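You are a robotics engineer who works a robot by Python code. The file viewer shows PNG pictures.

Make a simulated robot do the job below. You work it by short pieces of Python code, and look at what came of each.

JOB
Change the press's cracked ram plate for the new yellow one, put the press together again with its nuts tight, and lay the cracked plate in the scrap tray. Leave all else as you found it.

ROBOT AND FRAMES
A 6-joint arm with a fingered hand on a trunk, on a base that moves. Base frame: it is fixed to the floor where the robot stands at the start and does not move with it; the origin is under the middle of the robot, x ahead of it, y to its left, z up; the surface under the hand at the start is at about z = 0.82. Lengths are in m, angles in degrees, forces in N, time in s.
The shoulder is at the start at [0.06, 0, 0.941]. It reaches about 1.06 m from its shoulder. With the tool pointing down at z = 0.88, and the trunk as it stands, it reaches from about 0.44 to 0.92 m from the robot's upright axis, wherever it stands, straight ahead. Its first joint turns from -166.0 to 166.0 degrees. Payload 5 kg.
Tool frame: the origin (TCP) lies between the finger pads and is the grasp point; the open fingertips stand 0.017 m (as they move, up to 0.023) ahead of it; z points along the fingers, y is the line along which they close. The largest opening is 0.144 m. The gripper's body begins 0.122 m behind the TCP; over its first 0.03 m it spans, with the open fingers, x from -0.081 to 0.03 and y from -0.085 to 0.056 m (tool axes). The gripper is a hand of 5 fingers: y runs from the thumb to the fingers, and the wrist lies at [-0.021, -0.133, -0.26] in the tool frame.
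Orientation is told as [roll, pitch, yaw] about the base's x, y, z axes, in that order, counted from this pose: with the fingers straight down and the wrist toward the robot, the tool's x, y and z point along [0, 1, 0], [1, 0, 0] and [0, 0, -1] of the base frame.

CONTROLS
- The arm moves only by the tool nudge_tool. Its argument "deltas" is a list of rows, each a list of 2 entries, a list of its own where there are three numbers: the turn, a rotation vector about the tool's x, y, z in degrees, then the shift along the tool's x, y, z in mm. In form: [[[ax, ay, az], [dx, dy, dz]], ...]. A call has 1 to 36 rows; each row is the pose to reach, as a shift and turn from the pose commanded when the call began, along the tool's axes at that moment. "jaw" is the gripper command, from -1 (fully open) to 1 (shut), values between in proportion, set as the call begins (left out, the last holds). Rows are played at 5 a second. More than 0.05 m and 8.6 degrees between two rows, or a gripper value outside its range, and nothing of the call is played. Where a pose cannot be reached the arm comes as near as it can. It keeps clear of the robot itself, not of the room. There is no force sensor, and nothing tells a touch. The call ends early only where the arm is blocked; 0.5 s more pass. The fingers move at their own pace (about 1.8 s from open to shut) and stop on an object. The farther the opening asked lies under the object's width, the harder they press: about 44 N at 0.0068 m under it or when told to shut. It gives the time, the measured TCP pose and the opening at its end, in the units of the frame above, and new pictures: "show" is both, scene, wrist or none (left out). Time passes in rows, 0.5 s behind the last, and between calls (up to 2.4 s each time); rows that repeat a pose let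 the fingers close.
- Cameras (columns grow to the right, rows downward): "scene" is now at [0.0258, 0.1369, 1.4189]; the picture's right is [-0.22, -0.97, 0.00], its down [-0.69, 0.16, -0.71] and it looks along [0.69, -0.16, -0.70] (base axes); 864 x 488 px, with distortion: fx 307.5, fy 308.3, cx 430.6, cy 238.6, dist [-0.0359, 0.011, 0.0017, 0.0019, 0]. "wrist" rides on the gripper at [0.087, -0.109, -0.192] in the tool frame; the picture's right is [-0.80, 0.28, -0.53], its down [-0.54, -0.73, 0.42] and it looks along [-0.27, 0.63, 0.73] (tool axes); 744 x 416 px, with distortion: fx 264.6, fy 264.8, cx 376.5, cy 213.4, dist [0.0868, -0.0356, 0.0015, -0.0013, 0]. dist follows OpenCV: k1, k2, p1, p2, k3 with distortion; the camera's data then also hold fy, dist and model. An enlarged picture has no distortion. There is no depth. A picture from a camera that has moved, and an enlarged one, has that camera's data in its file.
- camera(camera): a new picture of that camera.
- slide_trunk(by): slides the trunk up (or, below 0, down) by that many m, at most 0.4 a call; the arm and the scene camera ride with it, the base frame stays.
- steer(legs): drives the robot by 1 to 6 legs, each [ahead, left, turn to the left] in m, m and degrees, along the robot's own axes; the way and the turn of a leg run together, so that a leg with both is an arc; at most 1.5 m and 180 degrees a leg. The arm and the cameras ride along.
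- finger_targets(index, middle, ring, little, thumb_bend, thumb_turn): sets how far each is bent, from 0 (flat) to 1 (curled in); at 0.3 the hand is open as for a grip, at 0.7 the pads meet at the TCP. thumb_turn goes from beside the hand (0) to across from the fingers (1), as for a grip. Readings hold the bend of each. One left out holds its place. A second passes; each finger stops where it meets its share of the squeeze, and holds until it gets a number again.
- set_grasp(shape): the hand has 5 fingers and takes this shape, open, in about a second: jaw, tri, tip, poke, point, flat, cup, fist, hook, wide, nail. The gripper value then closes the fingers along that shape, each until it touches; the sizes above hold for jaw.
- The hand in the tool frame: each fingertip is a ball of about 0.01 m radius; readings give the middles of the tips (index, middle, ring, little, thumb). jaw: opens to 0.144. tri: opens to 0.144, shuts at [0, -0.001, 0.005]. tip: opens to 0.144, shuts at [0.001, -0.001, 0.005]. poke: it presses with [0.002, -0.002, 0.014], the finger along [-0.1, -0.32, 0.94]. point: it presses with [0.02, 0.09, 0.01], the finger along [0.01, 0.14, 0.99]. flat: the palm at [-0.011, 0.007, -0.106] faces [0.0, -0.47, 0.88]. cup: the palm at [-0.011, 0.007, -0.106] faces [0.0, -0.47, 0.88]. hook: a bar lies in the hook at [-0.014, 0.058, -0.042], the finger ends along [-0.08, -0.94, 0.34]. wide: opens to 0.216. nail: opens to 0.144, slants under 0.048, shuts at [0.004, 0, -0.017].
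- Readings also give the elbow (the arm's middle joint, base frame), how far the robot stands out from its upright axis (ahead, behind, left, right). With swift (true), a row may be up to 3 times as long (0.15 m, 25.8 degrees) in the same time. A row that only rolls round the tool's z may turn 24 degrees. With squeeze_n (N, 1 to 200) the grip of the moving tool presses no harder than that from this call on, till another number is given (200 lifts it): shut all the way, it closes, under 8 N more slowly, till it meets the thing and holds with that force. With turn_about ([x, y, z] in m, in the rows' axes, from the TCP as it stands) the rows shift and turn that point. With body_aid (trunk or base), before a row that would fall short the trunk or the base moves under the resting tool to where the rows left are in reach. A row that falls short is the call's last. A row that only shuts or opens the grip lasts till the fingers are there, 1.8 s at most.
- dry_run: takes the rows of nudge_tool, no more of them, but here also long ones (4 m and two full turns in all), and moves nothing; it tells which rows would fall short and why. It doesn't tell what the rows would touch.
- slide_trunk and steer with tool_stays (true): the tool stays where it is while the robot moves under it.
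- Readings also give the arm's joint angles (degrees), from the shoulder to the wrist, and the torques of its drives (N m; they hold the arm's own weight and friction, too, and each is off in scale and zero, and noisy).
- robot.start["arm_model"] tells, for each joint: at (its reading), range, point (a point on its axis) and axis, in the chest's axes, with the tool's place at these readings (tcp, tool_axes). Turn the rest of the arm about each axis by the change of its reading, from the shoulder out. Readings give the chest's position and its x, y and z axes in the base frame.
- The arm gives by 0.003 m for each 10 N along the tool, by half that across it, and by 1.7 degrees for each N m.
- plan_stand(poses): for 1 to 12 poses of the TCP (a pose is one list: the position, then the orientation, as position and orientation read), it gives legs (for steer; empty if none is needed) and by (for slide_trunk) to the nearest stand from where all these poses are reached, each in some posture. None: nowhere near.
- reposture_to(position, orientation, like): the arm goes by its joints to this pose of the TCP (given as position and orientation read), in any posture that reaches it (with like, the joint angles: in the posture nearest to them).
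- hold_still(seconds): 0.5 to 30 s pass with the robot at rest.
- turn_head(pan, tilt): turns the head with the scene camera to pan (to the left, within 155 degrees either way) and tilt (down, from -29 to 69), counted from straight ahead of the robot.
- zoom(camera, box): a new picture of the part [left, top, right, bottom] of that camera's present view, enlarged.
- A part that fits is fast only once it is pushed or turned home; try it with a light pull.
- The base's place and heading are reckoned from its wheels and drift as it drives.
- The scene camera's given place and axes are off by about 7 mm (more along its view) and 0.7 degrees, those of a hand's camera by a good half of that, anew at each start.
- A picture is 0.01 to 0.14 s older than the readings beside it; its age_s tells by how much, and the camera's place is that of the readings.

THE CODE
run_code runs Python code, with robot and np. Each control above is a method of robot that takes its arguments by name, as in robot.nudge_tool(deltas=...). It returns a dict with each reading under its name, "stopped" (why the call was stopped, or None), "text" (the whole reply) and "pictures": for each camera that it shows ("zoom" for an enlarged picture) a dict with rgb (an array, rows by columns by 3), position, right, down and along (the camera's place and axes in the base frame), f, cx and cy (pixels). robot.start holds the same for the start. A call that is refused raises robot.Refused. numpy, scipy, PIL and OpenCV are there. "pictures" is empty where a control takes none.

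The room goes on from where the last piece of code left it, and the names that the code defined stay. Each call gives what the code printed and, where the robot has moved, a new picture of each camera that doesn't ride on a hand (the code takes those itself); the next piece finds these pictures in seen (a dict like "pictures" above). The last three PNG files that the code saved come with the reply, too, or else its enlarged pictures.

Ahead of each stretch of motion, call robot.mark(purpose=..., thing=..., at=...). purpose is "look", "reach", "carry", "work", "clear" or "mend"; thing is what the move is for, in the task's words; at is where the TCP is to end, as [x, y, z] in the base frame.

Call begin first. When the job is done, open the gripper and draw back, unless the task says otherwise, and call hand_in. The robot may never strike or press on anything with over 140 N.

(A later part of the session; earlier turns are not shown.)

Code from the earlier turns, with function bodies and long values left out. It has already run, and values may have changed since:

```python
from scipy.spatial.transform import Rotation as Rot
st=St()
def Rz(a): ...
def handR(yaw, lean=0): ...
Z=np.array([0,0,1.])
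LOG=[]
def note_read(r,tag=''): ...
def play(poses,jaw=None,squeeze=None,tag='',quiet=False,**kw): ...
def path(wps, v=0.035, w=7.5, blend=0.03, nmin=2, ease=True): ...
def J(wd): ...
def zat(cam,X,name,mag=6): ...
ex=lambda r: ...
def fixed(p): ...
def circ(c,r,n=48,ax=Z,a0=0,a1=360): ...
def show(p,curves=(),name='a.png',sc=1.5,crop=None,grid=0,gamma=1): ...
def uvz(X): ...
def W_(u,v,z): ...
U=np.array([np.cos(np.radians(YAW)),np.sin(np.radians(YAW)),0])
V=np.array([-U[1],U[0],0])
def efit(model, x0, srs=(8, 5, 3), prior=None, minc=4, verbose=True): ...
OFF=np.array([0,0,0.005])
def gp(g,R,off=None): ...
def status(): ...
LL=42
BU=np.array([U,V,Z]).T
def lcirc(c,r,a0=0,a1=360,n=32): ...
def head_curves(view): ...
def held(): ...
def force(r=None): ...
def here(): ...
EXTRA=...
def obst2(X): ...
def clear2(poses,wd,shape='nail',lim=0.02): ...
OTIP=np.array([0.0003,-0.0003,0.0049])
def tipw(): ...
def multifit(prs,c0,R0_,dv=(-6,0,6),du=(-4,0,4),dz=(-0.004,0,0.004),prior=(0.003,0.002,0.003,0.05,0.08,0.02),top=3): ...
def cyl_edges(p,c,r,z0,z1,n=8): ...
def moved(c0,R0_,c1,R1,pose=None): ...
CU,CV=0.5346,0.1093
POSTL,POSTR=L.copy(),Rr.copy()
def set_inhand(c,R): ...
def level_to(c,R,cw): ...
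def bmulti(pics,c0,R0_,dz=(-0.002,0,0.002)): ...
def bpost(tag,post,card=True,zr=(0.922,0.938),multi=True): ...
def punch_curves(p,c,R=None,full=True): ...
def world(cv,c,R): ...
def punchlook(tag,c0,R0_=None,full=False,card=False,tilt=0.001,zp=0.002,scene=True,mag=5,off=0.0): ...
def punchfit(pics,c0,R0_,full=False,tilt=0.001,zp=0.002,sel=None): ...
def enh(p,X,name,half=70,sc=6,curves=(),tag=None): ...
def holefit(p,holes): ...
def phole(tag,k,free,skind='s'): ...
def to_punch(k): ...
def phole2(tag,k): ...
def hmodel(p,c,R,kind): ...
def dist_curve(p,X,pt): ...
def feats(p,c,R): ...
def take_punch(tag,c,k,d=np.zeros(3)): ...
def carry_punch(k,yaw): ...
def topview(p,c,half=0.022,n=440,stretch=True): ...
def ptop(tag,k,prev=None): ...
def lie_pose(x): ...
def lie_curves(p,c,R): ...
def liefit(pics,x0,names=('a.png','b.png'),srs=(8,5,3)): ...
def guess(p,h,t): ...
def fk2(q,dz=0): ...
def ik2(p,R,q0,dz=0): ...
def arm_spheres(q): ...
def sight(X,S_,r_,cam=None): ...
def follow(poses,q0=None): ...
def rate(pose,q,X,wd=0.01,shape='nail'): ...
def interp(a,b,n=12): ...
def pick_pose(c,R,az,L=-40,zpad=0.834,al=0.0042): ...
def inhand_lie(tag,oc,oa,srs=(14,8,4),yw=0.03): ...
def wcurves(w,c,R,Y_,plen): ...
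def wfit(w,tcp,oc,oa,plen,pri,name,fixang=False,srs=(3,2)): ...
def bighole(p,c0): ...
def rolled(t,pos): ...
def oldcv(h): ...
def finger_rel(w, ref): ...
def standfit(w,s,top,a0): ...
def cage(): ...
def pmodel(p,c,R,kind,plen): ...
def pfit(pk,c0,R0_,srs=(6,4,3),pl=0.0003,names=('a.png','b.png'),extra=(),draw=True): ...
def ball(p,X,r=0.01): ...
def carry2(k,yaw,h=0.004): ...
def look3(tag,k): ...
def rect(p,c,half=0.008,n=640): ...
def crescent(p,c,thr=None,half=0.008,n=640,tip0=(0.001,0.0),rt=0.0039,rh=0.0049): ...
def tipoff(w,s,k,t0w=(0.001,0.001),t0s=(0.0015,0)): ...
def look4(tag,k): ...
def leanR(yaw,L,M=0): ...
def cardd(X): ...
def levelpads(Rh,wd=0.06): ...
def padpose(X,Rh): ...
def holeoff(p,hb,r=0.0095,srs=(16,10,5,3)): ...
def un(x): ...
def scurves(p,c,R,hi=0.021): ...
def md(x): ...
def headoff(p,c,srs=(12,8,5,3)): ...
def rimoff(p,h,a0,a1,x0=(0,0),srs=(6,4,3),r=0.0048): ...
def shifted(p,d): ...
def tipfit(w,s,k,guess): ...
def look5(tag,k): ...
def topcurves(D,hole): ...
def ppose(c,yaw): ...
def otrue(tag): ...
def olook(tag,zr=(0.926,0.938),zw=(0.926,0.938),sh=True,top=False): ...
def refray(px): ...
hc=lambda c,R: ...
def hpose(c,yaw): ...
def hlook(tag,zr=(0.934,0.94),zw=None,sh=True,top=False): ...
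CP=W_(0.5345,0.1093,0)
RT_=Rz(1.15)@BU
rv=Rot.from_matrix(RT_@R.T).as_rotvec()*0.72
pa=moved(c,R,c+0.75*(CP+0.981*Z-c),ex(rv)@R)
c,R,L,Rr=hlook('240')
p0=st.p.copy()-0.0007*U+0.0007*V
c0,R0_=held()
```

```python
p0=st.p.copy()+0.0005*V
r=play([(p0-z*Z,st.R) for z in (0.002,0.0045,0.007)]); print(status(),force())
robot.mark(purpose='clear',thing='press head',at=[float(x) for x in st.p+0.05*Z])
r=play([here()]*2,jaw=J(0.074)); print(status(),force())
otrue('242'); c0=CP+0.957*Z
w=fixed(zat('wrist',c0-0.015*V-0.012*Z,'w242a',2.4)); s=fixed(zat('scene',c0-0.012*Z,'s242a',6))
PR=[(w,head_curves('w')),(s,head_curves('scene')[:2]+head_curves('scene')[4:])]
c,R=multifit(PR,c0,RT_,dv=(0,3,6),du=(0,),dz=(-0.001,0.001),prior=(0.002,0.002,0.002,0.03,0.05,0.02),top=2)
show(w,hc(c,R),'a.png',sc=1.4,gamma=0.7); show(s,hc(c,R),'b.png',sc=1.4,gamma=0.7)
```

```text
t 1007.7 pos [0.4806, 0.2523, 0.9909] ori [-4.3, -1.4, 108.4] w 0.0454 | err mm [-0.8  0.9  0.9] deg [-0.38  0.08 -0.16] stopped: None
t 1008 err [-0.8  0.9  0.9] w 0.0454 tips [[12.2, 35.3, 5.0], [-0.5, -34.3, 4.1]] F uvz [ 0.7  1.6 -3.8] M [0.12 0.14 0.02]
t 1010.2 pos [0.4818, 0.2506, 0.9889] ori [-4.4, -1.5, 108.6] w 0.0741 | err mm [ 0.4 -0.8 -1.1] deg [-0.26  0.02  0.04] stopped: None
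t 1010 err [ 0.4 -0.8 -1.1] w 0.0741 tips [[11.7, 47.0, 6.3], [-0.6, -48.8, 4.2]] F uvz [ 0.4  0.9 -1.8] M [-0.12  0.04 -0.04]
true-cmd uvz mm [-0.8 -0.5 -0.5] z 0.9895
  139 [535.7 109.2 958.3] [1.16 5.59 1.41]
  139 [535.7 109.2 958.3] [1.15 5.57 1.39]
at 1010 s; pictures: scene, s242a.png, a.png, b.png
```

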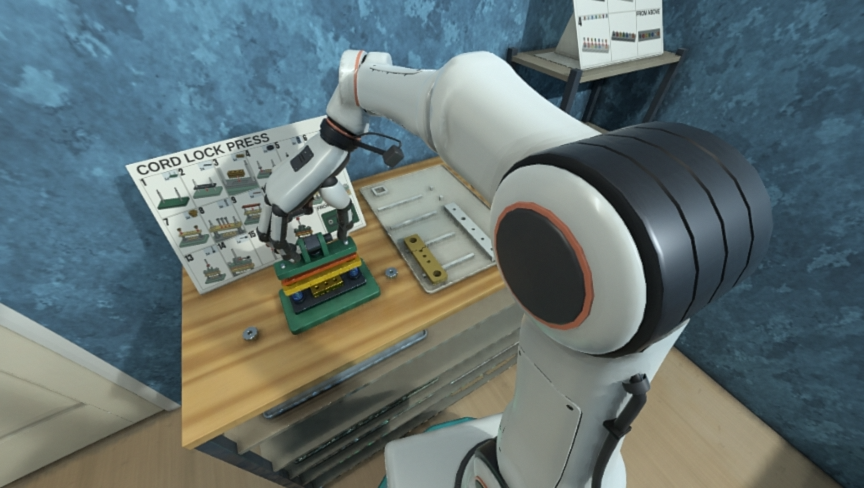

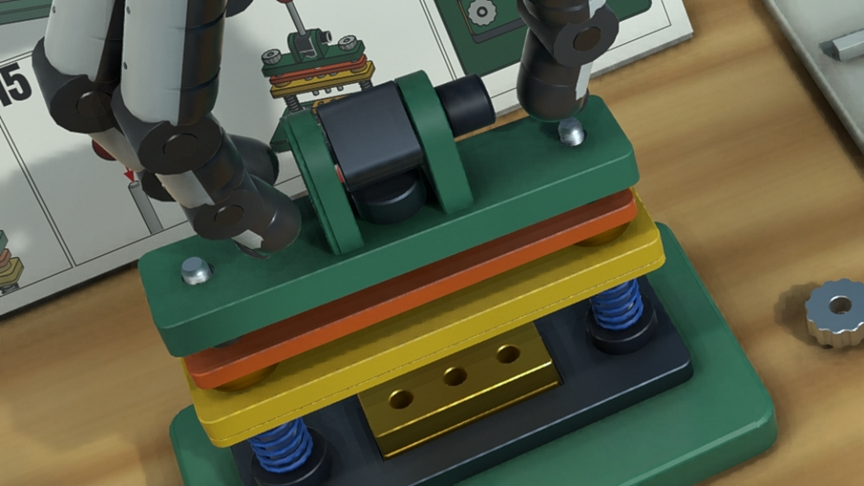

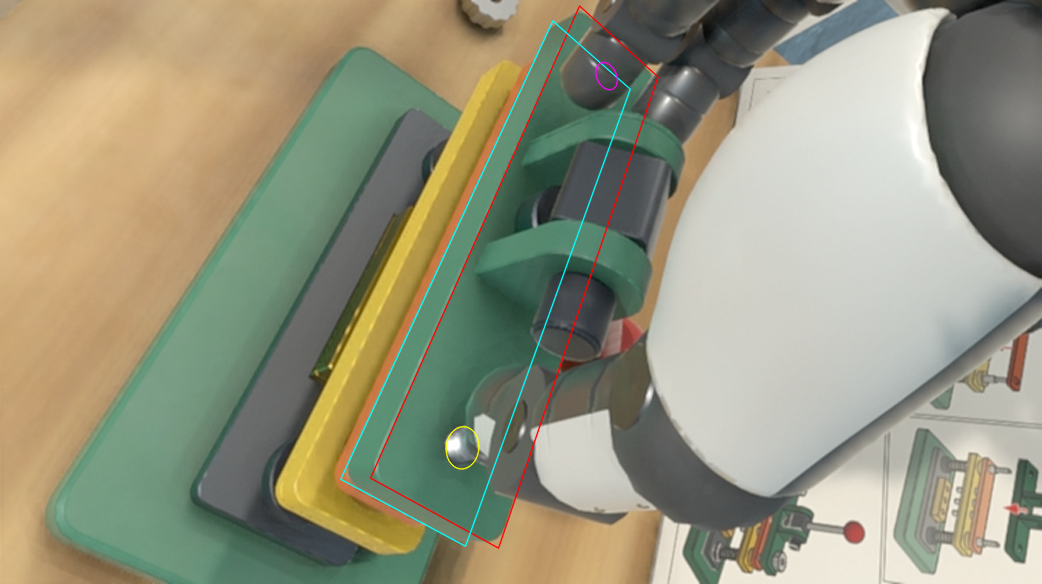

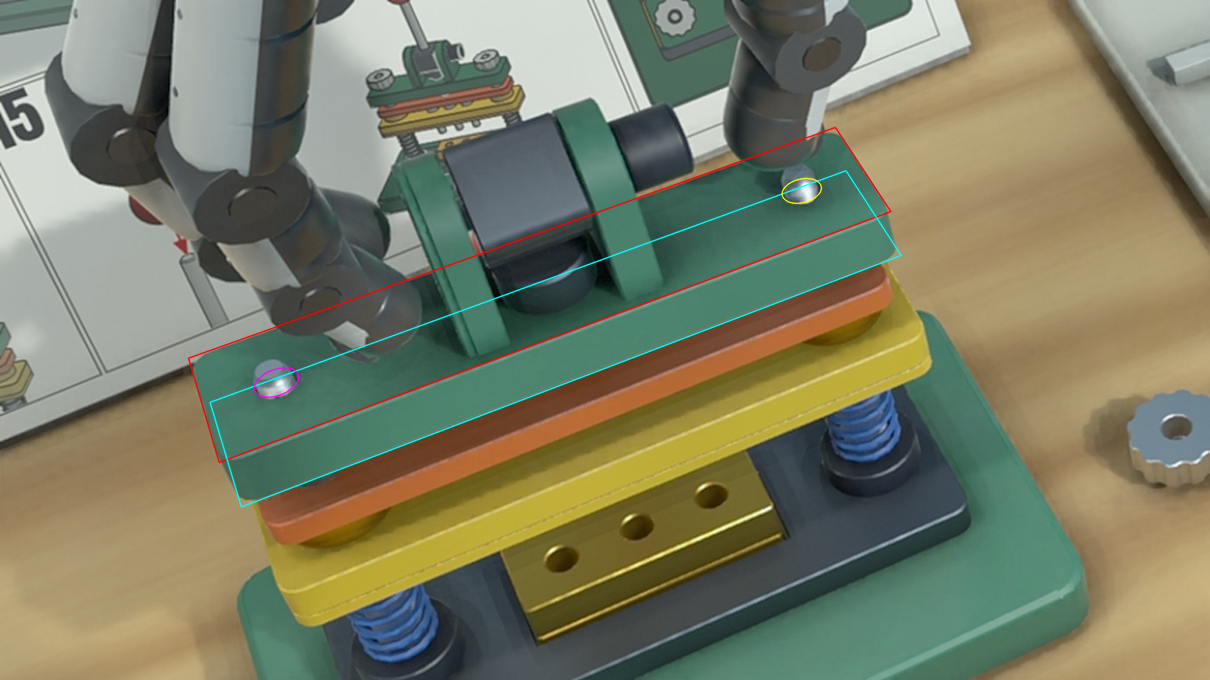

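```python
print(OFF,OTIP,LL)
last=None
for L_ in LOG:
    r_=L_['r']
    if r_.get('shape')=='tip' and r_['clock']<330 and (r_['clock']<75 or 140<r_['clock']<185): print(r_['clock'],(uvz(L_['cp'])*1000).round(1),((np.array(r_['position'])-L_['cp'])*1000).round(1),r_['orientation'],r_['width'],(np.array(r_['fingertips'])[[0,4]]*1000).round(1).tolist(),r_['joint angles'][-1],r_['joint torques'][-1])
```

```text
[0.    0.    0.005] [ 0.0003 -0.0003  0.0049] 42
0.9 [ 513.2 -164.5 1012.8] [0.  0.1 0.2] [-0.1, 0.1, -0.1] 0.1402 [[1.5, 76.2, 5.5], [-0.2, -83.0, 3.2]] -20.4 0.02
3.5 [ 546.4    9.7 1012. ] [ 0.2 -0.7  0.1] [-0.4, -0.1, 16.7] 0.0479 [[0.0, 35.7, 6.2], [0.0, -35.5, 4.1]] -11.5 -0.04
5.9 [542.9  49.5 991. ] [-1.8 -0.8 -1.9] [19.8, -0.1, -28.2] 0.0465 [[0.0, 33.5, 5.9], [0.0, -34.4, 4.0]] 69.9 -0.07
7.2 [534.9  48.9 973.1] [ 0.2  0.9 -0.7] [19.8, -0.1, -28.2] 0.0428 [[-0.1, 31.2, 5.7], [0.4, -32.9, 4.0]] 72.7 -0.06
10.0 [536.   48.7 972.4] [-0.7 -0.1  0.9] [19.7, 0.1, -3.0] 0.0231 [[-0.4, 22.0, 4.5], [-0.5, -19.9, 4.4]] 16.8 -0.08
12.0 [537.8  49.2 972.9] [-0.6 -1.5 -0.4] [19.9, -0.2, 61.9] 0.0231 [[0.6, 22.3, 5.4], [0.0, -21.0, 3.7]] -89.5 -0.08
15.9 [535.4  49.2 972.9] [-1.4 -0.1 -0.5] [20.3, -0.3, -28.2] 0.0392 [[0.1, 30.8, 6.0], [0.2, -30.7, 4.2]] 72.7 -0.09
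20.2 [537.8  49.2 973.4] [ 0.2 -2.4 -0.4] [19.8, -0.3, 62.1] 0.0212 [[0.6, 18.7, 4.9], [-0.3, -19.4, 2.3]] -89.8 0.08
24.1 [535.4  49.2 973.4] [-0.2 -1.2 -1.1] [20.4, 0.0, -28.1] 0.0415 [[0.9, 31.6, 6.3], [0.1, -31.4, 3.9]] 72.5 -0.19
28.0 [537.8  49.2 973.9] [ 0.9  1.  -0.9] [19.8, -0.2, 62.0] 0.0191 [[4.8, 17.1, 5.1], [-1.8, -19.2, 3.3]] -89.6 0.11
31.9 [535.4  49.2 973.9] [-0.7 -1.7 -0.2] [20.0, -0.2, -28.2] 0.0424 [[-0.8, 31.3, 6.5], [-0.1, -31.4, 4.3]] 72.6 -0.08
35.7 [537.8  49.2 974.4] [-0.1 -1.8 -0.4] [19.4, -0.1, 62.1] 0.0215 [[2.4, 20.8, 6.5], [1.1, -20.5, 4.4]] -89.7 0.24
39.0 [520.9  33.7 985.7] [-1.3 -0.7  3.8] [20.1, -0.7, 47.0] 0.0426 [[1.7, 30.1, 6.4], [0.3, -31.1, 4.2]] -76.6 -0.27
41.9 [520.9  33.7 989.1] [-1.8 -0.5 -0. ] [20.1, 0.0, 47.1] 0.0415 [[0.2, 29.5, 4.9], [0.3, -31.1, 4.2]] -75.9 -0.17
45.8 [520.9  33.7 986.7] [-2.8  0.8  0.6] [20.5, -0.1, 47.5] 0.0388 [[1.3, 21.9, 4.5], [0.3, -31.1, 4.2]] -76.7 -0.4
49.1 [535.4  49.2 974.3] [0.2 0.3 0.1] [20.2, -0.1, -28.2] 0.0435 [[-0.3, 31.0, 6.1], [0.3, -31.8, 4.6]] 72.3 -0.13
53.5 [537.8  49.2 976.8] [ 0.4 -0.6 -1.6] [19.7, 0.2, 61.9] 0.0198 [[1.2, 20.4, 5.7], [-0.5, -21.2, 3.7]] -89.1 0.16
57.4 [534.9  49.  975. ] [-2.9  0.2  0.3] [20.2, -0.2, -27.9] 0.0401 [[0.4, 31.2, 6.5], [0.6, -31.7, 3.5]] 72.1 -0.13
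61.5 [537.3  49.  977.2] [ 0.4 -1.5 -1.8] [20.1, -0.1, 62.1] 0.0256 [[-0.2, 23.3, 4.5], [0.4, -21.4, 4.4]] -89.7 0.21
65.4 [534.9  49.  975.5] [-0.6 -0.9  0.9] [20.0, -0.2, -28.0] 0.0433 [[0.1, 31.3, 5.2], [0.7, -32.3, 3.6]] 71.9 -0.09
69.4 [537.3  49.  977.7] [ 1.6  0.4 -1.1] [19.8, -0.2, 62.2] 0.0243 [[0.3, 21.8, 4.8], [0.2, -22.2, 4.4]] -89.6 0.25
73.2 [534.9  49.  975.9] [ 0.5 -1.5  0.9] [20.1, -0.2, -28.0] 0.0414 [[0.5, 30.8, 6.3], [0.3, -31.7, 4.1]] 72.1 -0.18
142.2 [538.7 183.7 992.9] [-0.2  0.1 -0.4] [-42.3, 0.1, -27.7] 0.0428 [[0.2, 29.9, 4.5], [0.5, -31.8, 4.1]] 1.3 0.11
143.7 [538.8 175.4 970.5] [-0.4  0.7  1.6] [-42.3, -0.2, -28.0] 0.0407 [[0.2, 29.1, 6.6], [0.5, -31.8, 4.1]] 8.2 0.1
148.1 [533.8 175.1 970.9] [1.5 1.3 0.2] [-42.3, -0.1, 68.9] 0.0182 [[0.8, 20.0, 6.3], [0.1, -21.9, 5.2]] -2.6 0.52
152.2 [538.8 175.4 970.8] [0.2 0.2 0.4] [-41.5, -0.1, -28.3] 0.0412 [[0.2, 31.2, 6.8], [0.1, -32.1, 4.0]] 9.1 -0.01
160.3 [533.8 175.1 971.4] [-3.9  1.   2.1] [-41.9, 0.5, 68.4] 0.0278 [[0.9, 22.8, 4.0], [1.8, -18.5, 4.5]] -4.2 -0.13
164.5 [538.8 175.4 971.1] [-0.4  2.5 -0.1] [-41.5, 0.0, -27.9] 0.0397 [[0.4, 30.8, 5.5], [-0.2, -32.2, 3.9]] 9.2 0.08
168.5 [533.8 175.1 971.7] [-5.2  1.7  3.2] [-41.6, 0.6, 68.5] 0.0244 [[1.0, 21.4, 5.1], [3.2, -19.8, 4.0]] -4.4 -0.33
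172.6 [538.8 175.4 971.2] [ 1.2  0.6 -1.6] [-41.6, -0.3, -28.1] 0.0423 [[-0.6, 31.0, 5.9], [0.1, -32.4, 4.3]] 9.5 -0.04
176.3 [533.8 175.1 971.8] [-5.5  0.8  1.9] [-41.7, 0.7, 68.4] 0.0282 [[1.2, 23.7, 3.8], [3.9, -19.7, 3.5]] -3.9 -0.32
180.3 [538.8 175.4 971.5] [ 0.9  2.4 -1.4] [-41.8, -0.1, -28.2] 0.0396 [[-0.9, 30.5, 6.6], [-0.3, -31.2, 4.3]] 8.9 0.04
184.2 [533.8 175.1 972.1] [-3.6  1.2  1.4] [-42.0, 0.0, 68.8] 0.0235 [[1.0, 20.2, 4.4], [1.7, -17.9, 3.9]] -3.5 -0.08
at 1010 s; pictures: none, as the robot has not moved
```

```python
for L_ in LOG:
    r_=L_['r']
    if r_.get('shape')=='tip' and (112<r_['clock']<141 or 255<r_['clock']<312): print(r_['clock'],(uvz(L_['cp'])*1000).round(1),((np.array(r_['position'])-L_['cp'])*1000).round(1),r_['orientation'],r_['width'],(np.array(r_['fingertips'])[[0,4]]*1000).round(1).tolist())
def nutxy(p,c0,srs=(8,5,3)):
    x=efit(lambda x:[(p,circ(c0+x[0]*U+x[1]*V,0.00475,40))],np.zeros(2),srs=srs,prior=np.array([0.003,0.003])); return c0+x[0]*U+x[1]*V
s=fixed(zat('scene',W_(0.5206,-0.0347,0.83),'s243a',6)); NR_=nutxy(s,W_(0.5206,-0.0347,0.8345)); print(uvz(NR_)); enh(s,NR_,'a.png',half=60,sc=6,curves=[circ(NR_,0.00475),circ(NR_,0.0143),circ(NR_-0.0144*Z,0.0143)])
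s=fixed(zat('scene',W_(0.521,0.2786,0.83),'s243b',6)); NL_=nutxy(s,W_(0.521,0.2786,0.8345)); print(uvz(NL_)); enh(s,NL_,'b.png',half=70,sc=6,curves=[circ(NL_,0.00475),circ(NL_,0.0143),circ(NL_-0.0144*Z,0.0143)])
```

```text
113.1 [534.9  49.  976.8] [0.6 0.9 0.7] [20.3, -0.3, -27.9] 0.0424 [[0.3, 30.4, 6.2], [0.0, -31.9, 3.8]]
117.0 [537.3  49.  979.6] [ 0.6 -0.3 -2.4] [19.9, 0.1, 62.3] 0.0241 [[-0.1, 21.6, 6.1], [0.0, -20.3, 3.8]]
121.0 [534.9  49.  977. ] [ 0.2 -0.3  0.4] [20.2, 0.0, -28.3] 0.0405 [[0.8, 29.6, 5.9], [-1.2, -30.6, 4.1]]
124.6 [537.3  49.  979.8] [ 2.3 -0.4 -1.8] [19.9, 0.2, 62.2] 0.025 [[0.3, 22.1, 5.7], [0.2, -21.5, 2.7]]
128.5 [534.9  49.  977.6] [-0.4  1.   0.3] [20.3, -0.2, -28.0] 0.0385 [[0.2, 29.7, 4.8], [-0.1, -30.5, 5.1]]
132.4 [537.3  49.  980.4] [ 0.5  0.4 -1.3] [19.6, 0.1, 61.9] 0.0227 [[0.6, 20.9, 6.2], [0.3, -22.1, 3.7]]
135.8 [521.2 -37.2 846.7] [ 0.9 -0.2 -1.1] [20.1, 0.2, 61.9] 0.0222 [[0.6, 20.9, 6.2], [0.3, -22.1, 3.7]]
136.7 [521.2 -37.2 834.7] [0.1 0.6 2.8] [19.9, 0.0, 61.9] 0.0222 [[0.6, 20.9, 6.2], [1.0, -21.3, 3.6]]
137.4 [521.2 -37.2 836.7] [-1.7  1.3  0.8] [19.9, 0.0, 61.9] 0.0241 [[0.0, 23.7, 5.7], [1.0, -23.3, 4.1]]
255.5 [538.8 175.4 973.6] [ 0.8 -0.2 -1.4] [-42.0, 0.1, -28.1] 0.037 [[-0.3, 31.1, 6.4], [-0.9, -30.5, 5.1]]
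259.6 [533.8 175.1 974.2] [ 0.2 -0.1 -1.6] [-42.3, 0.2, 69.2] 0.0201 [[-0.7, 22.9, 6.2], [0.3, -21.3, 3.9]]
263.7 [538.8 175.4 974. ] [-1.  -1.3 -1.1] [-41.9, 0.1, -27.9] 0.0417 [[-0.1, 30.5, 6.4], [-0.4, -30.6, 3.9]]
267.5 [533.8 175.1 974.6] [ 0.  -1.4 -1.3] [-42.1, 0.1, 69.3] 0.0203 [[1.5, 21.5, 7.0], [-0.5, -22.2, 4.5]]
271.7 [538.8 175.4 974.2] [-1.  -1.5  0.6] [-41.9, -0.2, -28.0] 0.0409 [[-0.1, 30.6, 5.9], [0.0, -30.7, 3.8]]
275.7 [533.8 175.1 974.8] [ 0.8 -0.7 -2.1] [-42.5, 0.0, 69.0] 0.0199 [[-0.2, 21.7, 5.9], [-1.0, -20.6, 4.2]]
279.8 [538.8 175.4 974.5] [-2.1 -1.4 -3.1] [-41.9, 0.0, -27.9] 0.0409 [[0.6, 31.6, 5.7], [-0.2, -31.1, 4.2]]
284.0 [533.8 175.1 975.1] [ 1.2 -0.1 -2.3] [-42.0, 0.0, 68.8] 0.0219 [[0.6, 21.3, 6.4], [0.0, -20.0, 3.0]]
288.1 [538.8 175.4 975. ] [-0.1 -0.2 -1.9] [-41.6, -0.1, -28.0] 0.0387 [[0.7, 29.4, 6.8], [0.5, -30.5, 4.8]]
292.1 [533.8 175.1 977.8] [ 0.4 -0.6 -2.8] [-42.0, 0.4, 69.2] 0.0207 [[1.4, 22.9, 5.4], [1.0, -20.9, 3.7]]
296.4 [538.8 175.4 975.3] [ 0.2  0.  -1.6] [-41.7, -0.1, -28.1] 0.0406 [[0.7, 31.1, 6.7], [0.8, -32.1, 4.2]]
301.1 [533.8 175.1 978.1] [-2.1 -0.5 -0.7] [-41.9, 0.3, 69.0] 0.0214 [[0.2, 20.6, 5.5], [0.2, -20.0, 4.0]]
304.8 [517.8 282.5 836.2] [0.2 0.6 0.4] [-41.9, 0.1, 59.2] 0.0203 [[0.2, 20.6, 5.5], [0.2, -20.0, 4.0]]
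305.1 [517.8 282.5 834.4] [0.1 0.6 2.1] [-42.1, 0.0, 59.1] 0.0206 [[0.2, 18.9, 5.2], [-0.1, -21.1, 4.3]]
306.6 [517.8 282.5 834.4] [ 0.8 -0.3  1.5] [-42.2, 0.0, 59.2] 0.0494 [[0.0, 34.9, 5.1], [-0.4, -33.3, 4.2]]
311.7 [ 536.4   51.7 1014.5] [ 1.1  0.9 -1.1] [15.0, 0.1, 17.0] 0.043 [[-0.5, 31.7, 6.1], [0.5, -33.3, 3.8]]
fit: n 41 med|res| 0.55
[ 0.5194 -0.0343  0.8345]
fit: n 26 med|res| 0.7
[0.5173 0.2802 0.8345]
at 1010 s; pictures: a.png, s243b.png, b.png
```

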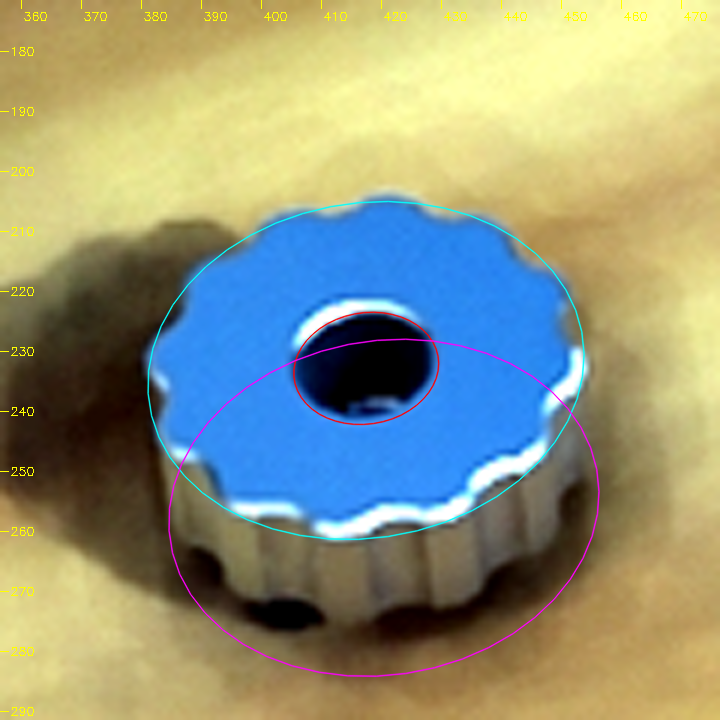

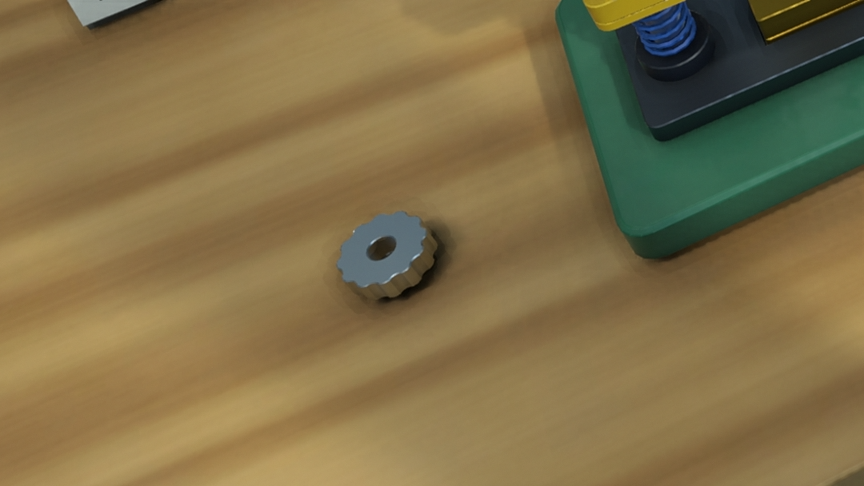

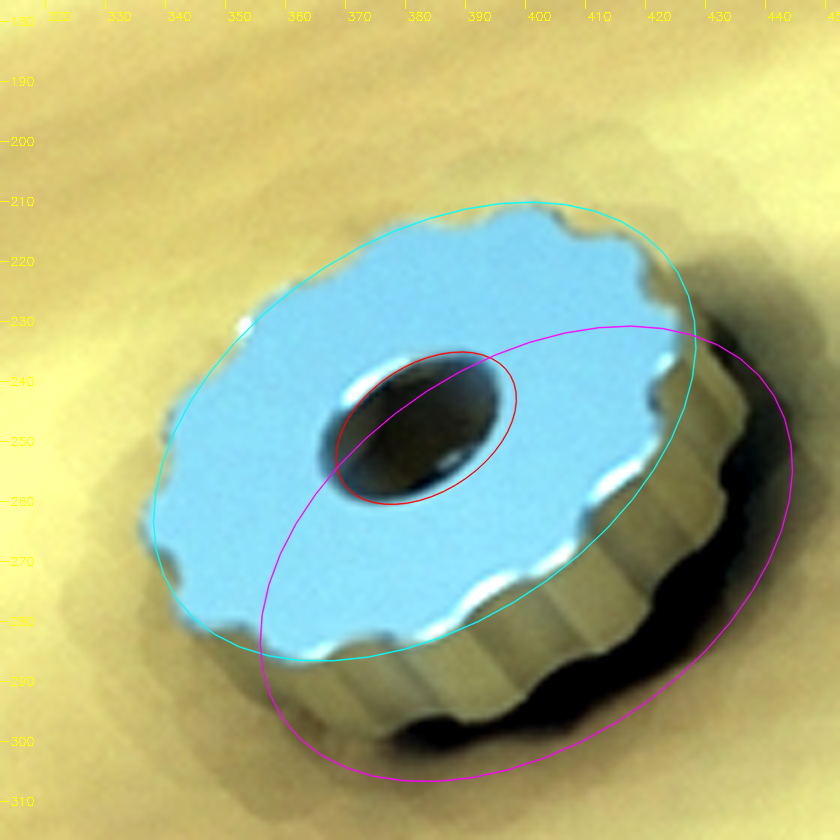

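```python
NR_=NR_+0.0003*U
gN=NR_.copy(); gN[2]=0.8335; poseN=gp(gN,handR(45),OTIP); poseN=(poseN[0]+0.0015*U+0.0003*V,poseN[1])
hovN=(poseN[0]+0.085*Z,handR(45))
ps=path([(st.p+0.05*Z,st.R),(W_(0.522,0.0,1.035),handR(75)),(W_(0.521,-0.034,0.97),handR(52)),hovN],v=0.035,w=8,blend=0.025)
EXTRA.clear(); EXTRA.update(head=('box',[CU,CV,0.95],[0.021,0.078,0.009]),ears=('box',[CU+0.002,CV,0.979],[0.018,0.0225,0.022]),pin=('box',[CU+0.003,CV-0.03,0.9845],[0.0085,0.0085,0.0085]),knobdown=('cap',[CU+0.02,CV,0.965],[CU+0.062,CV,0.912],0.019))
print(len(ps),clear2(ps[1:],0.074,'tri',0.03),clear2([hovN],0.144,'tip',0.04),clear2([poseN],0.04,'tip',0.03))
robot.mark(purpose='reach',thing='right nut',at=[float(x) for x in poseN[0]])
r=play(ps); r=robot.set_grasp(shape='tip'); note_read(r)
a_=here(); tg=(poseN[0]+0.0008*Z,poseN[1]); ps=[interp(a_,tg,101)[int(t*100)] for t in (0.01,0.04,0.1,0.2,0.33,0.48,0.64,0.79,0.9,0.97,1)]
r=play(ps,jaw=J(0.040),squeeze=10); st.tp,st.tR=st.mp.copy(),st.mR.copy(); print(status(),tipw(),force())
w=fixed(zat('wrist',NR_,'w244a',4)); cN=nutxy(w,NR_,srs=(14,8,5,3)); print('nut',uvz(cN),'pads mid',uvz(st.mp+st.mR@OTIP)); enh(w,NR_,'a.png',half=130,sc=3.5,curves=[circ(cN,0.00475),circ(cN,0.0143)])
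s=fixed(zat('scene',NR_,'s244a',6))
```

```text
12 {'stack': (23, 10), 'studR': (30, 7), 'head': (17, 9), 'ears': (12, 0), 'pin': (19, 0)} {'stack': (36, 0), 'head': (35, 0)} {'stack': (22, 0), 'base': (10, 0), 'table': (2, 0), 'head': (18, 0)}
t 1013.4 pos [0.5046, 0.118, 0.9231] ori [-0.1, 0.0, 44.8] w 0.074 | err mm [-4.2 -1.8 -0.3] deg [-0.07 -0.07 -0.2 ] stopped: None
t 1019.1 pos [0.5065, 0.1194, 0.8386] ori [-0.1, 0.0, 44.8] w 0.0394 | err mm [-2.3 -0.4 -0.6] deg [-0.07 -0.07 -0.2 ] stopped: None
t 1019 err [-2.3 -0.4 -0.6] w 0.0394 tips [[-0.7, 29.5, 6.6], [-1.0, -30.5, 3.5]] [[545.7, -20.8, 832.0], [492.8, -49.0, 835.1]] F uvz [ 0.5  0.2 -3.8] M [ 0.15  0.05 -0.  ]
fit: n 42 med|res| 0.76
nut [ 0.5185 -0.0344  0.8345] pads mid [ 0.5189 -0.0338  0.8337]
at 1019 s; pictures: scene, w244a.png, a.png, s244a.png
```

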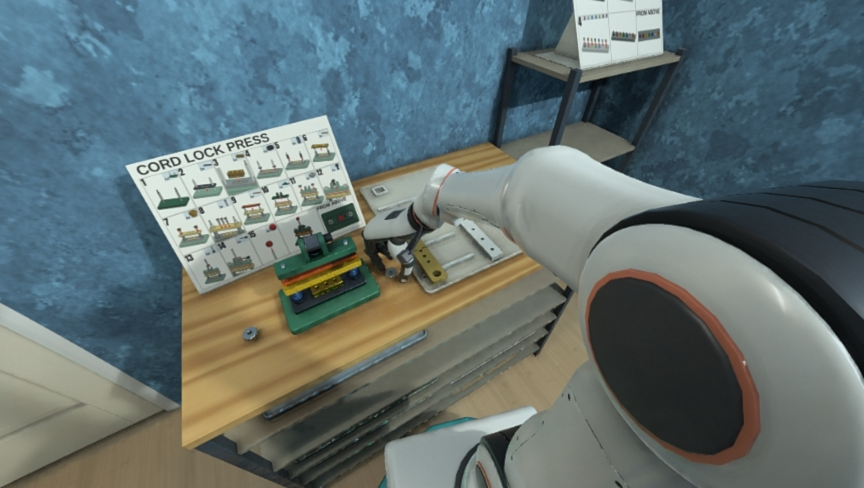

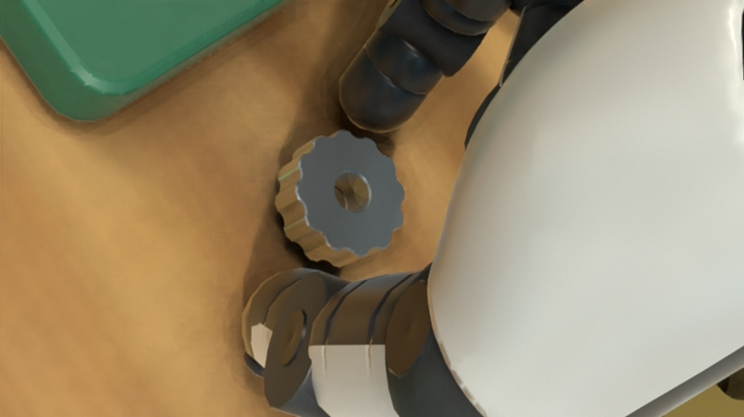

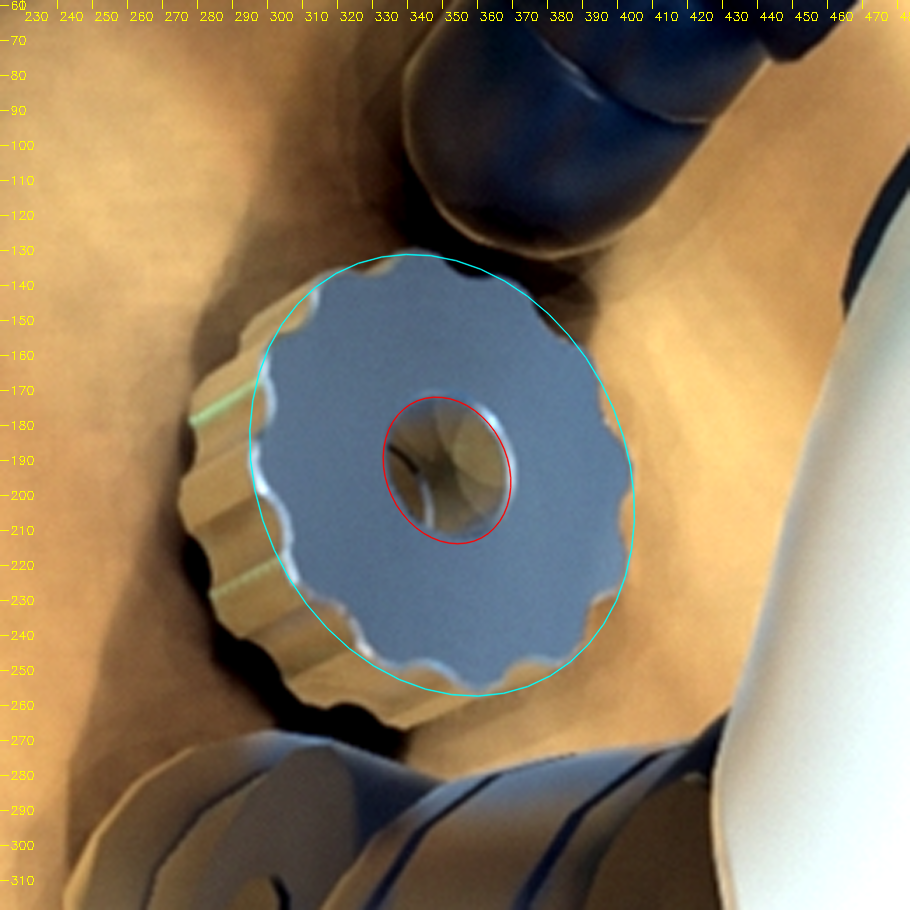

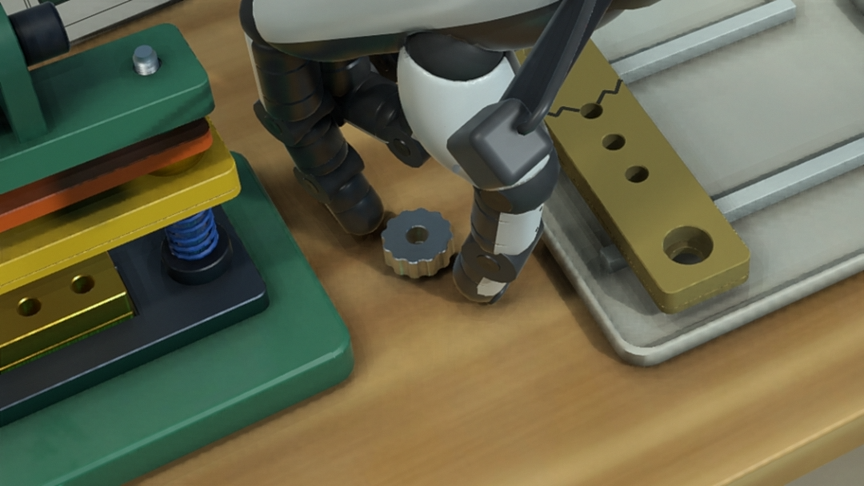

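```python
RX=lambda a: ex(np.radians([a,0,0]))
g_=st.p+st.R@OTIP; pn=gp(g_-0.0012*Z-0.0003*V,st.R@RX(-2.0),OTIP)
r=play([pn]*2,quiet=True); st.tp,st.tR=st.mp.copy(),st.mR.copy(); print(status(),tipw(),force())
r=play([here()]*2,jaw=1,squeeze=10,quiet=True); st.tp,st.tR=st.mp.copy(),st.mR.copy(); print(status(),tipw(),force())
robot.mark(purpose='carry',thing='right nut',at=[float(x) for x in POSTR*[1,1,0]+0.979*Z])
st.oc=st.mR.T@(cN-st.mp); st.oR=st.mR.T@BU
r=play([(st.p+z*Z,st.R) for z in (0.003,0.009,0.018)],quiet=True); st.tp,st.tR=st.mp.copy(),st.mR.copy(); print(status(),tipw(),force())
def ncurves(p,c,R,lo=True):
    d=R.T@(p['position']-c); a=np.degrees(np.arctan2(d[1],d[0]))
    return world([lcirc([0,0,0],0.00475,0,360,40)],c,R)
def nutlook(tag,card=False,prior=0.002):
    if card: otrue(tag)
    else: st.tp,st.tR=st.mp.copy(),st.mR.copy()
    c0=st.tp+st.tR@st.oc; R0_=st.tR@st.oR
    w=fixed(zat('wrist',c0-0.006*Z,'w'+tag+'a',4.5)); s=fixed(zat('scene',c0-0.006*Z,'s'+tag+'a',6))
    x=efit(lambda x:[(p,cv) for p in (w,s) for cv in ncurves(p,c0+x[:3],R0_)],np.zeros(3),srs=(8,5,3),prior=np.array([prior]*3)); c=c0+x[:3]
    ring=lambda: world([lcirc([0,0,0],0.00475),lcirc([0,0,0],0.0143),lcirc([0,0,-0.0095],0.0143)],c,R0_)
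    enh(w,c-0.006*Z,'a.png',half=130,sc=3.5,curves=ring()); enh(s,c-0.006*Z,'b.png',half=75,sc=6,curves=ring())
    print(' nut top',(uvz(c)*1000).round(1),'in tool',(st.tR.T@(c-st.tp)*1000).round(1)); return c,R0_,w,s
c,R,w,s=nutlook('245')
```

```text
t 1020 err [-1.2 -0.3  1.5] w 0.0395 tips [[-0.7, 29.5, 6.6], [-1.0, -30.5, 3.5]] [[546.7, -21.2, 833.8], [493.8, -49.6, 835.1]] F uvz [ 0.8  1.5 -3. ] M [ 0.02 -0.2  -0.13]
t 1022 err [-1.1 -0.5  1. ] w 0.0256 tips [[0.8, 21.3, 6.8], [0.2, -23.6, 3.6]] [[538.8, -24.0, 832.8], [499.3, -45.5, 834.7]] F uvz [ 0.3  0.3 -4. ] M [ 0.09 -0.03 -0.04]
t 1023 err [-1.6 -1.3 -0.7] w 0.0254 tips [[1.2, 21.7, 6.0], [-0.2, -25.0, 3.5]] [[538.2, -24.0, 849.9], [497.6, -47.2, 851.1]] F uvz [-0.4  0.  -3.2] M [0.13 0.01 0.  ]
fit: n 79 med|res| 0.43
 nut top [526.9 -37.5 840.4] in tool [-5.3  5.2 15.1]
at 1023 s; pictures: scene, s245a.png, a.png, b.png
```

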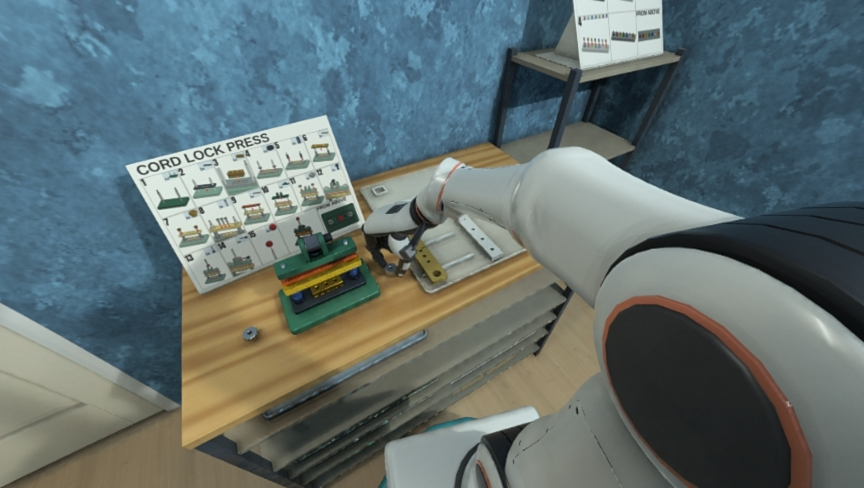

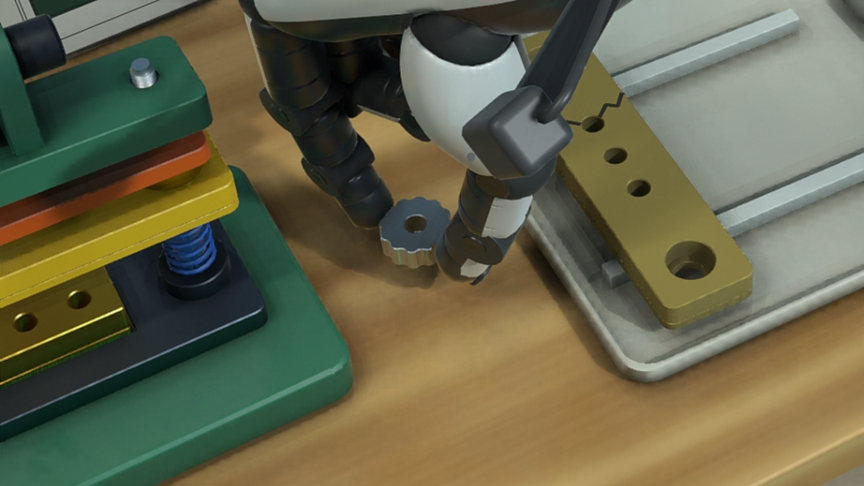

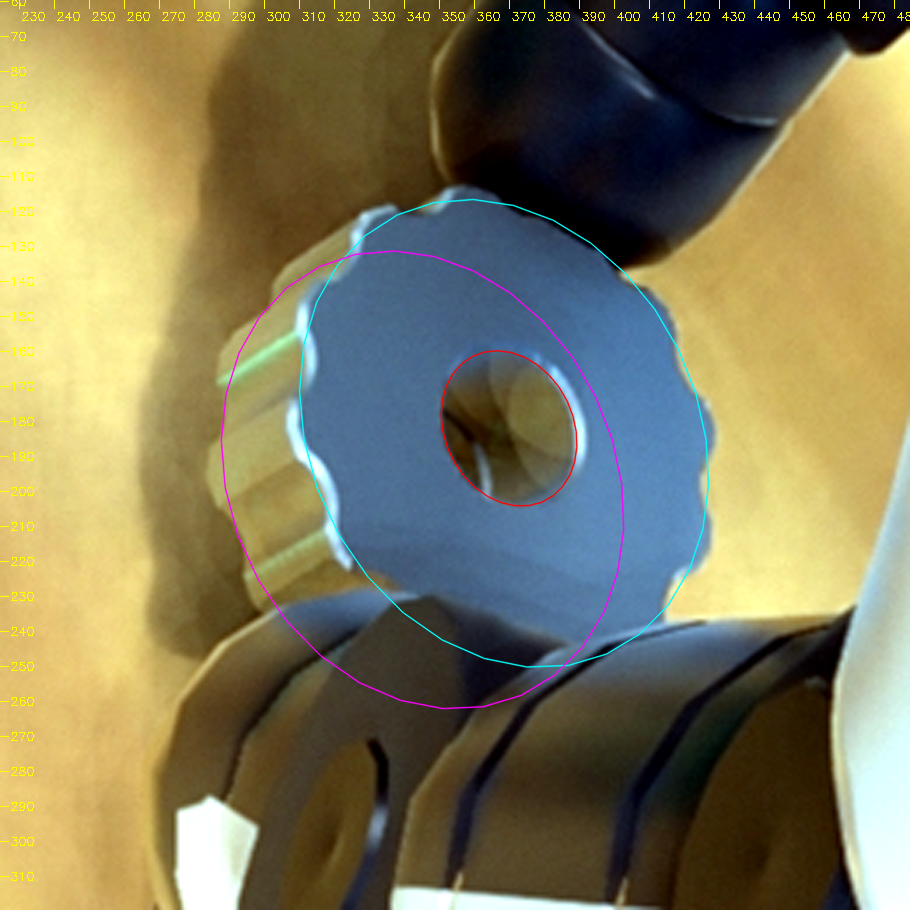

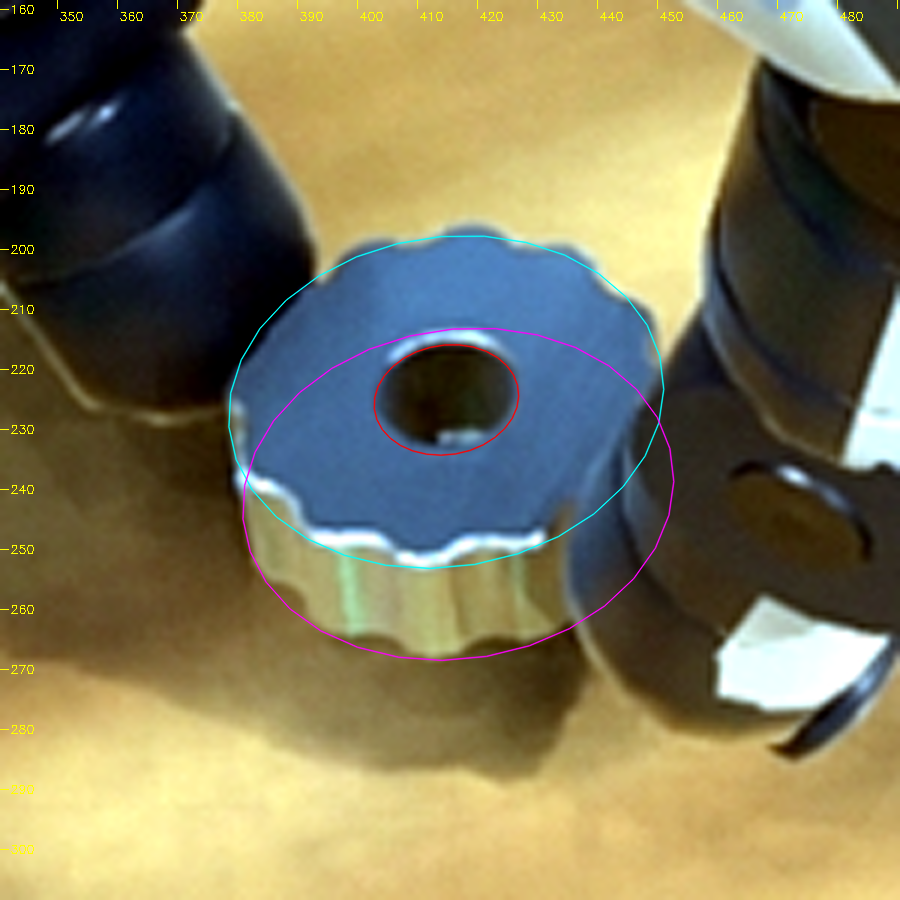

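```python
def nut_inhand(w,ztool=0.0042,tag=None):
    def cc(x): return st.tp+st.tR@np.array([x[0],x[1],ztool])
    R0_=st.tR@st.oR
    x=efit(lambda x:[(w,cv) for cv in ncurves(w,cc(x),R0_)],st.oc[:2].copy(),srs=(12,8,5,3),prior=np.array([0.003]*2),verbose=False); return np.array([x[0],x[1],ztool])
print(st.oc); st.oc=nut_inhand(w,st.oc[2]); print(st.oc)
STR=W_(0.5356,0.0474,0); STL=W_(0.5333,0.1712,0); NH_=0.0144
def npose(top,yaw):
    Rt=handR(yaw)@RX(-2.0); return (top-Rt@st.oc,Rt)
tg=npose(STR+(0.965+NH_+0.003)*Z,60); tg=(tg[0]+0.0012*U+0.0006*V,tg[1])
ps=path([(st.p+0.05*Z-0.004*V,st.R),npose(W_(0.522,-0.03,0.985),54),npose(W_(0.533,0.032,1.012),60),(tg[0]+0.012*Z,tg[1]),tg],v=0.028,w=6,blend=0.015)
print(len(ps),clear2(ps,0.025,'tip',0.03),[round(min(float(d.min()) for n,d in obst2((p+R@st.oc-0.007*Z)[None]).items())*1000-15) for p,R in ps])
r=play(ps); print(status(),force())
def nutlook(tag,stud,card=True):
    if card: otrue(tag)
    else: st.tp,st.tR=st.mp.copy(),st.mR.copy()
    c0=st.tp+st.tR@st.oc; R0_=st.tR@st.oR
    w=fixed(zat('wrist',c0-0.010*Z,'w'+tag+'a',4)); s=fixed(zat('scene',c0-0.010*Z,'s'+tag+'a',6))
    o=nut_inhand(w,st.oc[2]); cw=st.tp+st.tR@o
    x=efit(lambda x:[(p,cv) for p in (w,s) for cv in ncurves(p,cw+x[:3],R0_)],np.zeros(3),srs=(8,5,3),prior=np.array([0.001]*3),verbose=False); c=cw+x[:3]
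    xs=efit(lambda x:[(s,cv) for cv in ncurves(s,cw+x[0]*U+x[1]*V,R0_)],np.zeros(2),srs=(8,5,3),prior=np.array([0.003]*2),verbose=False); cs=cw+xs[0]*U+xs[1]*V
    for p,cc_,n,h_,sc in ((w,cw,'a.png',150,3),(s,cs,'b.png',80,5.5)):
        enh(p,cw-0.010*Z,n,half=h_,sc=sc,curves=world([lcirc([0,0,0],0.00475),lcirc([0,0,0],0.0143),lcirc([0,0,-0.0095],0.0143)],cc_,R0_)+[circ(stud+0.957*Z,0.00475)]+cyl_edges(p,stud.copy(),0.004,0.957,0.963))
    print(' nut top - stud: wrist',(uvz(cw-stud)*1000).round(1),'scene',(uvz(cs-stud)*1000).round(1),'both',(uvz(c-stud)*1000).round(1),'in tool',(o*1000).round(1)); return cw,cs,c,w,s
cw,cs,c,w,s=nutlook('246',STR)
```

```text
[ 0.0011 -0.0015  0.0045]
[-0.0004 -0.0007  0.0045]
11 {'stack': (25, 0), 'base': (26, 0), 'table': (28, 0), 'studR': (13, 10), 'head': (11, 10), 'ears': (5, 10), 'pin': (-1, 10), 'knobdown': (19, 10)} [18, 36, 53, 51, 49, 46, 33, 27, 18, 4, -5]
t 1026.1 pos [0.4978, 0.2065, 0.9885] ori [0.0, -1.7, 59.8] w 0.0237 | err mm [-1.4  3.   1.6] deg [-0.26  0.15 -0.2 ] stopped: None
t 1026 err [-1.4  3.   1.6] w 0.0237 tips [[1.3, 19.2, 5.1], [0.3, -23.0, 3.8]] F uvz [ 0.3  0.1 -1.2] M [-0.15  0.18  0.01]
true-cmd uvz mm [-0.9  2.   1.2] z 0.988
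 nut top - stud: wrist [  0.9   1.8 983.6] scene [  1.1   1.6 983.6] both [  1.7   1.9 982.5] in tool [-1.4 -0.7  4.5]
at 1030 s; pictures: scene, s246a.png, a.png, b.png
```

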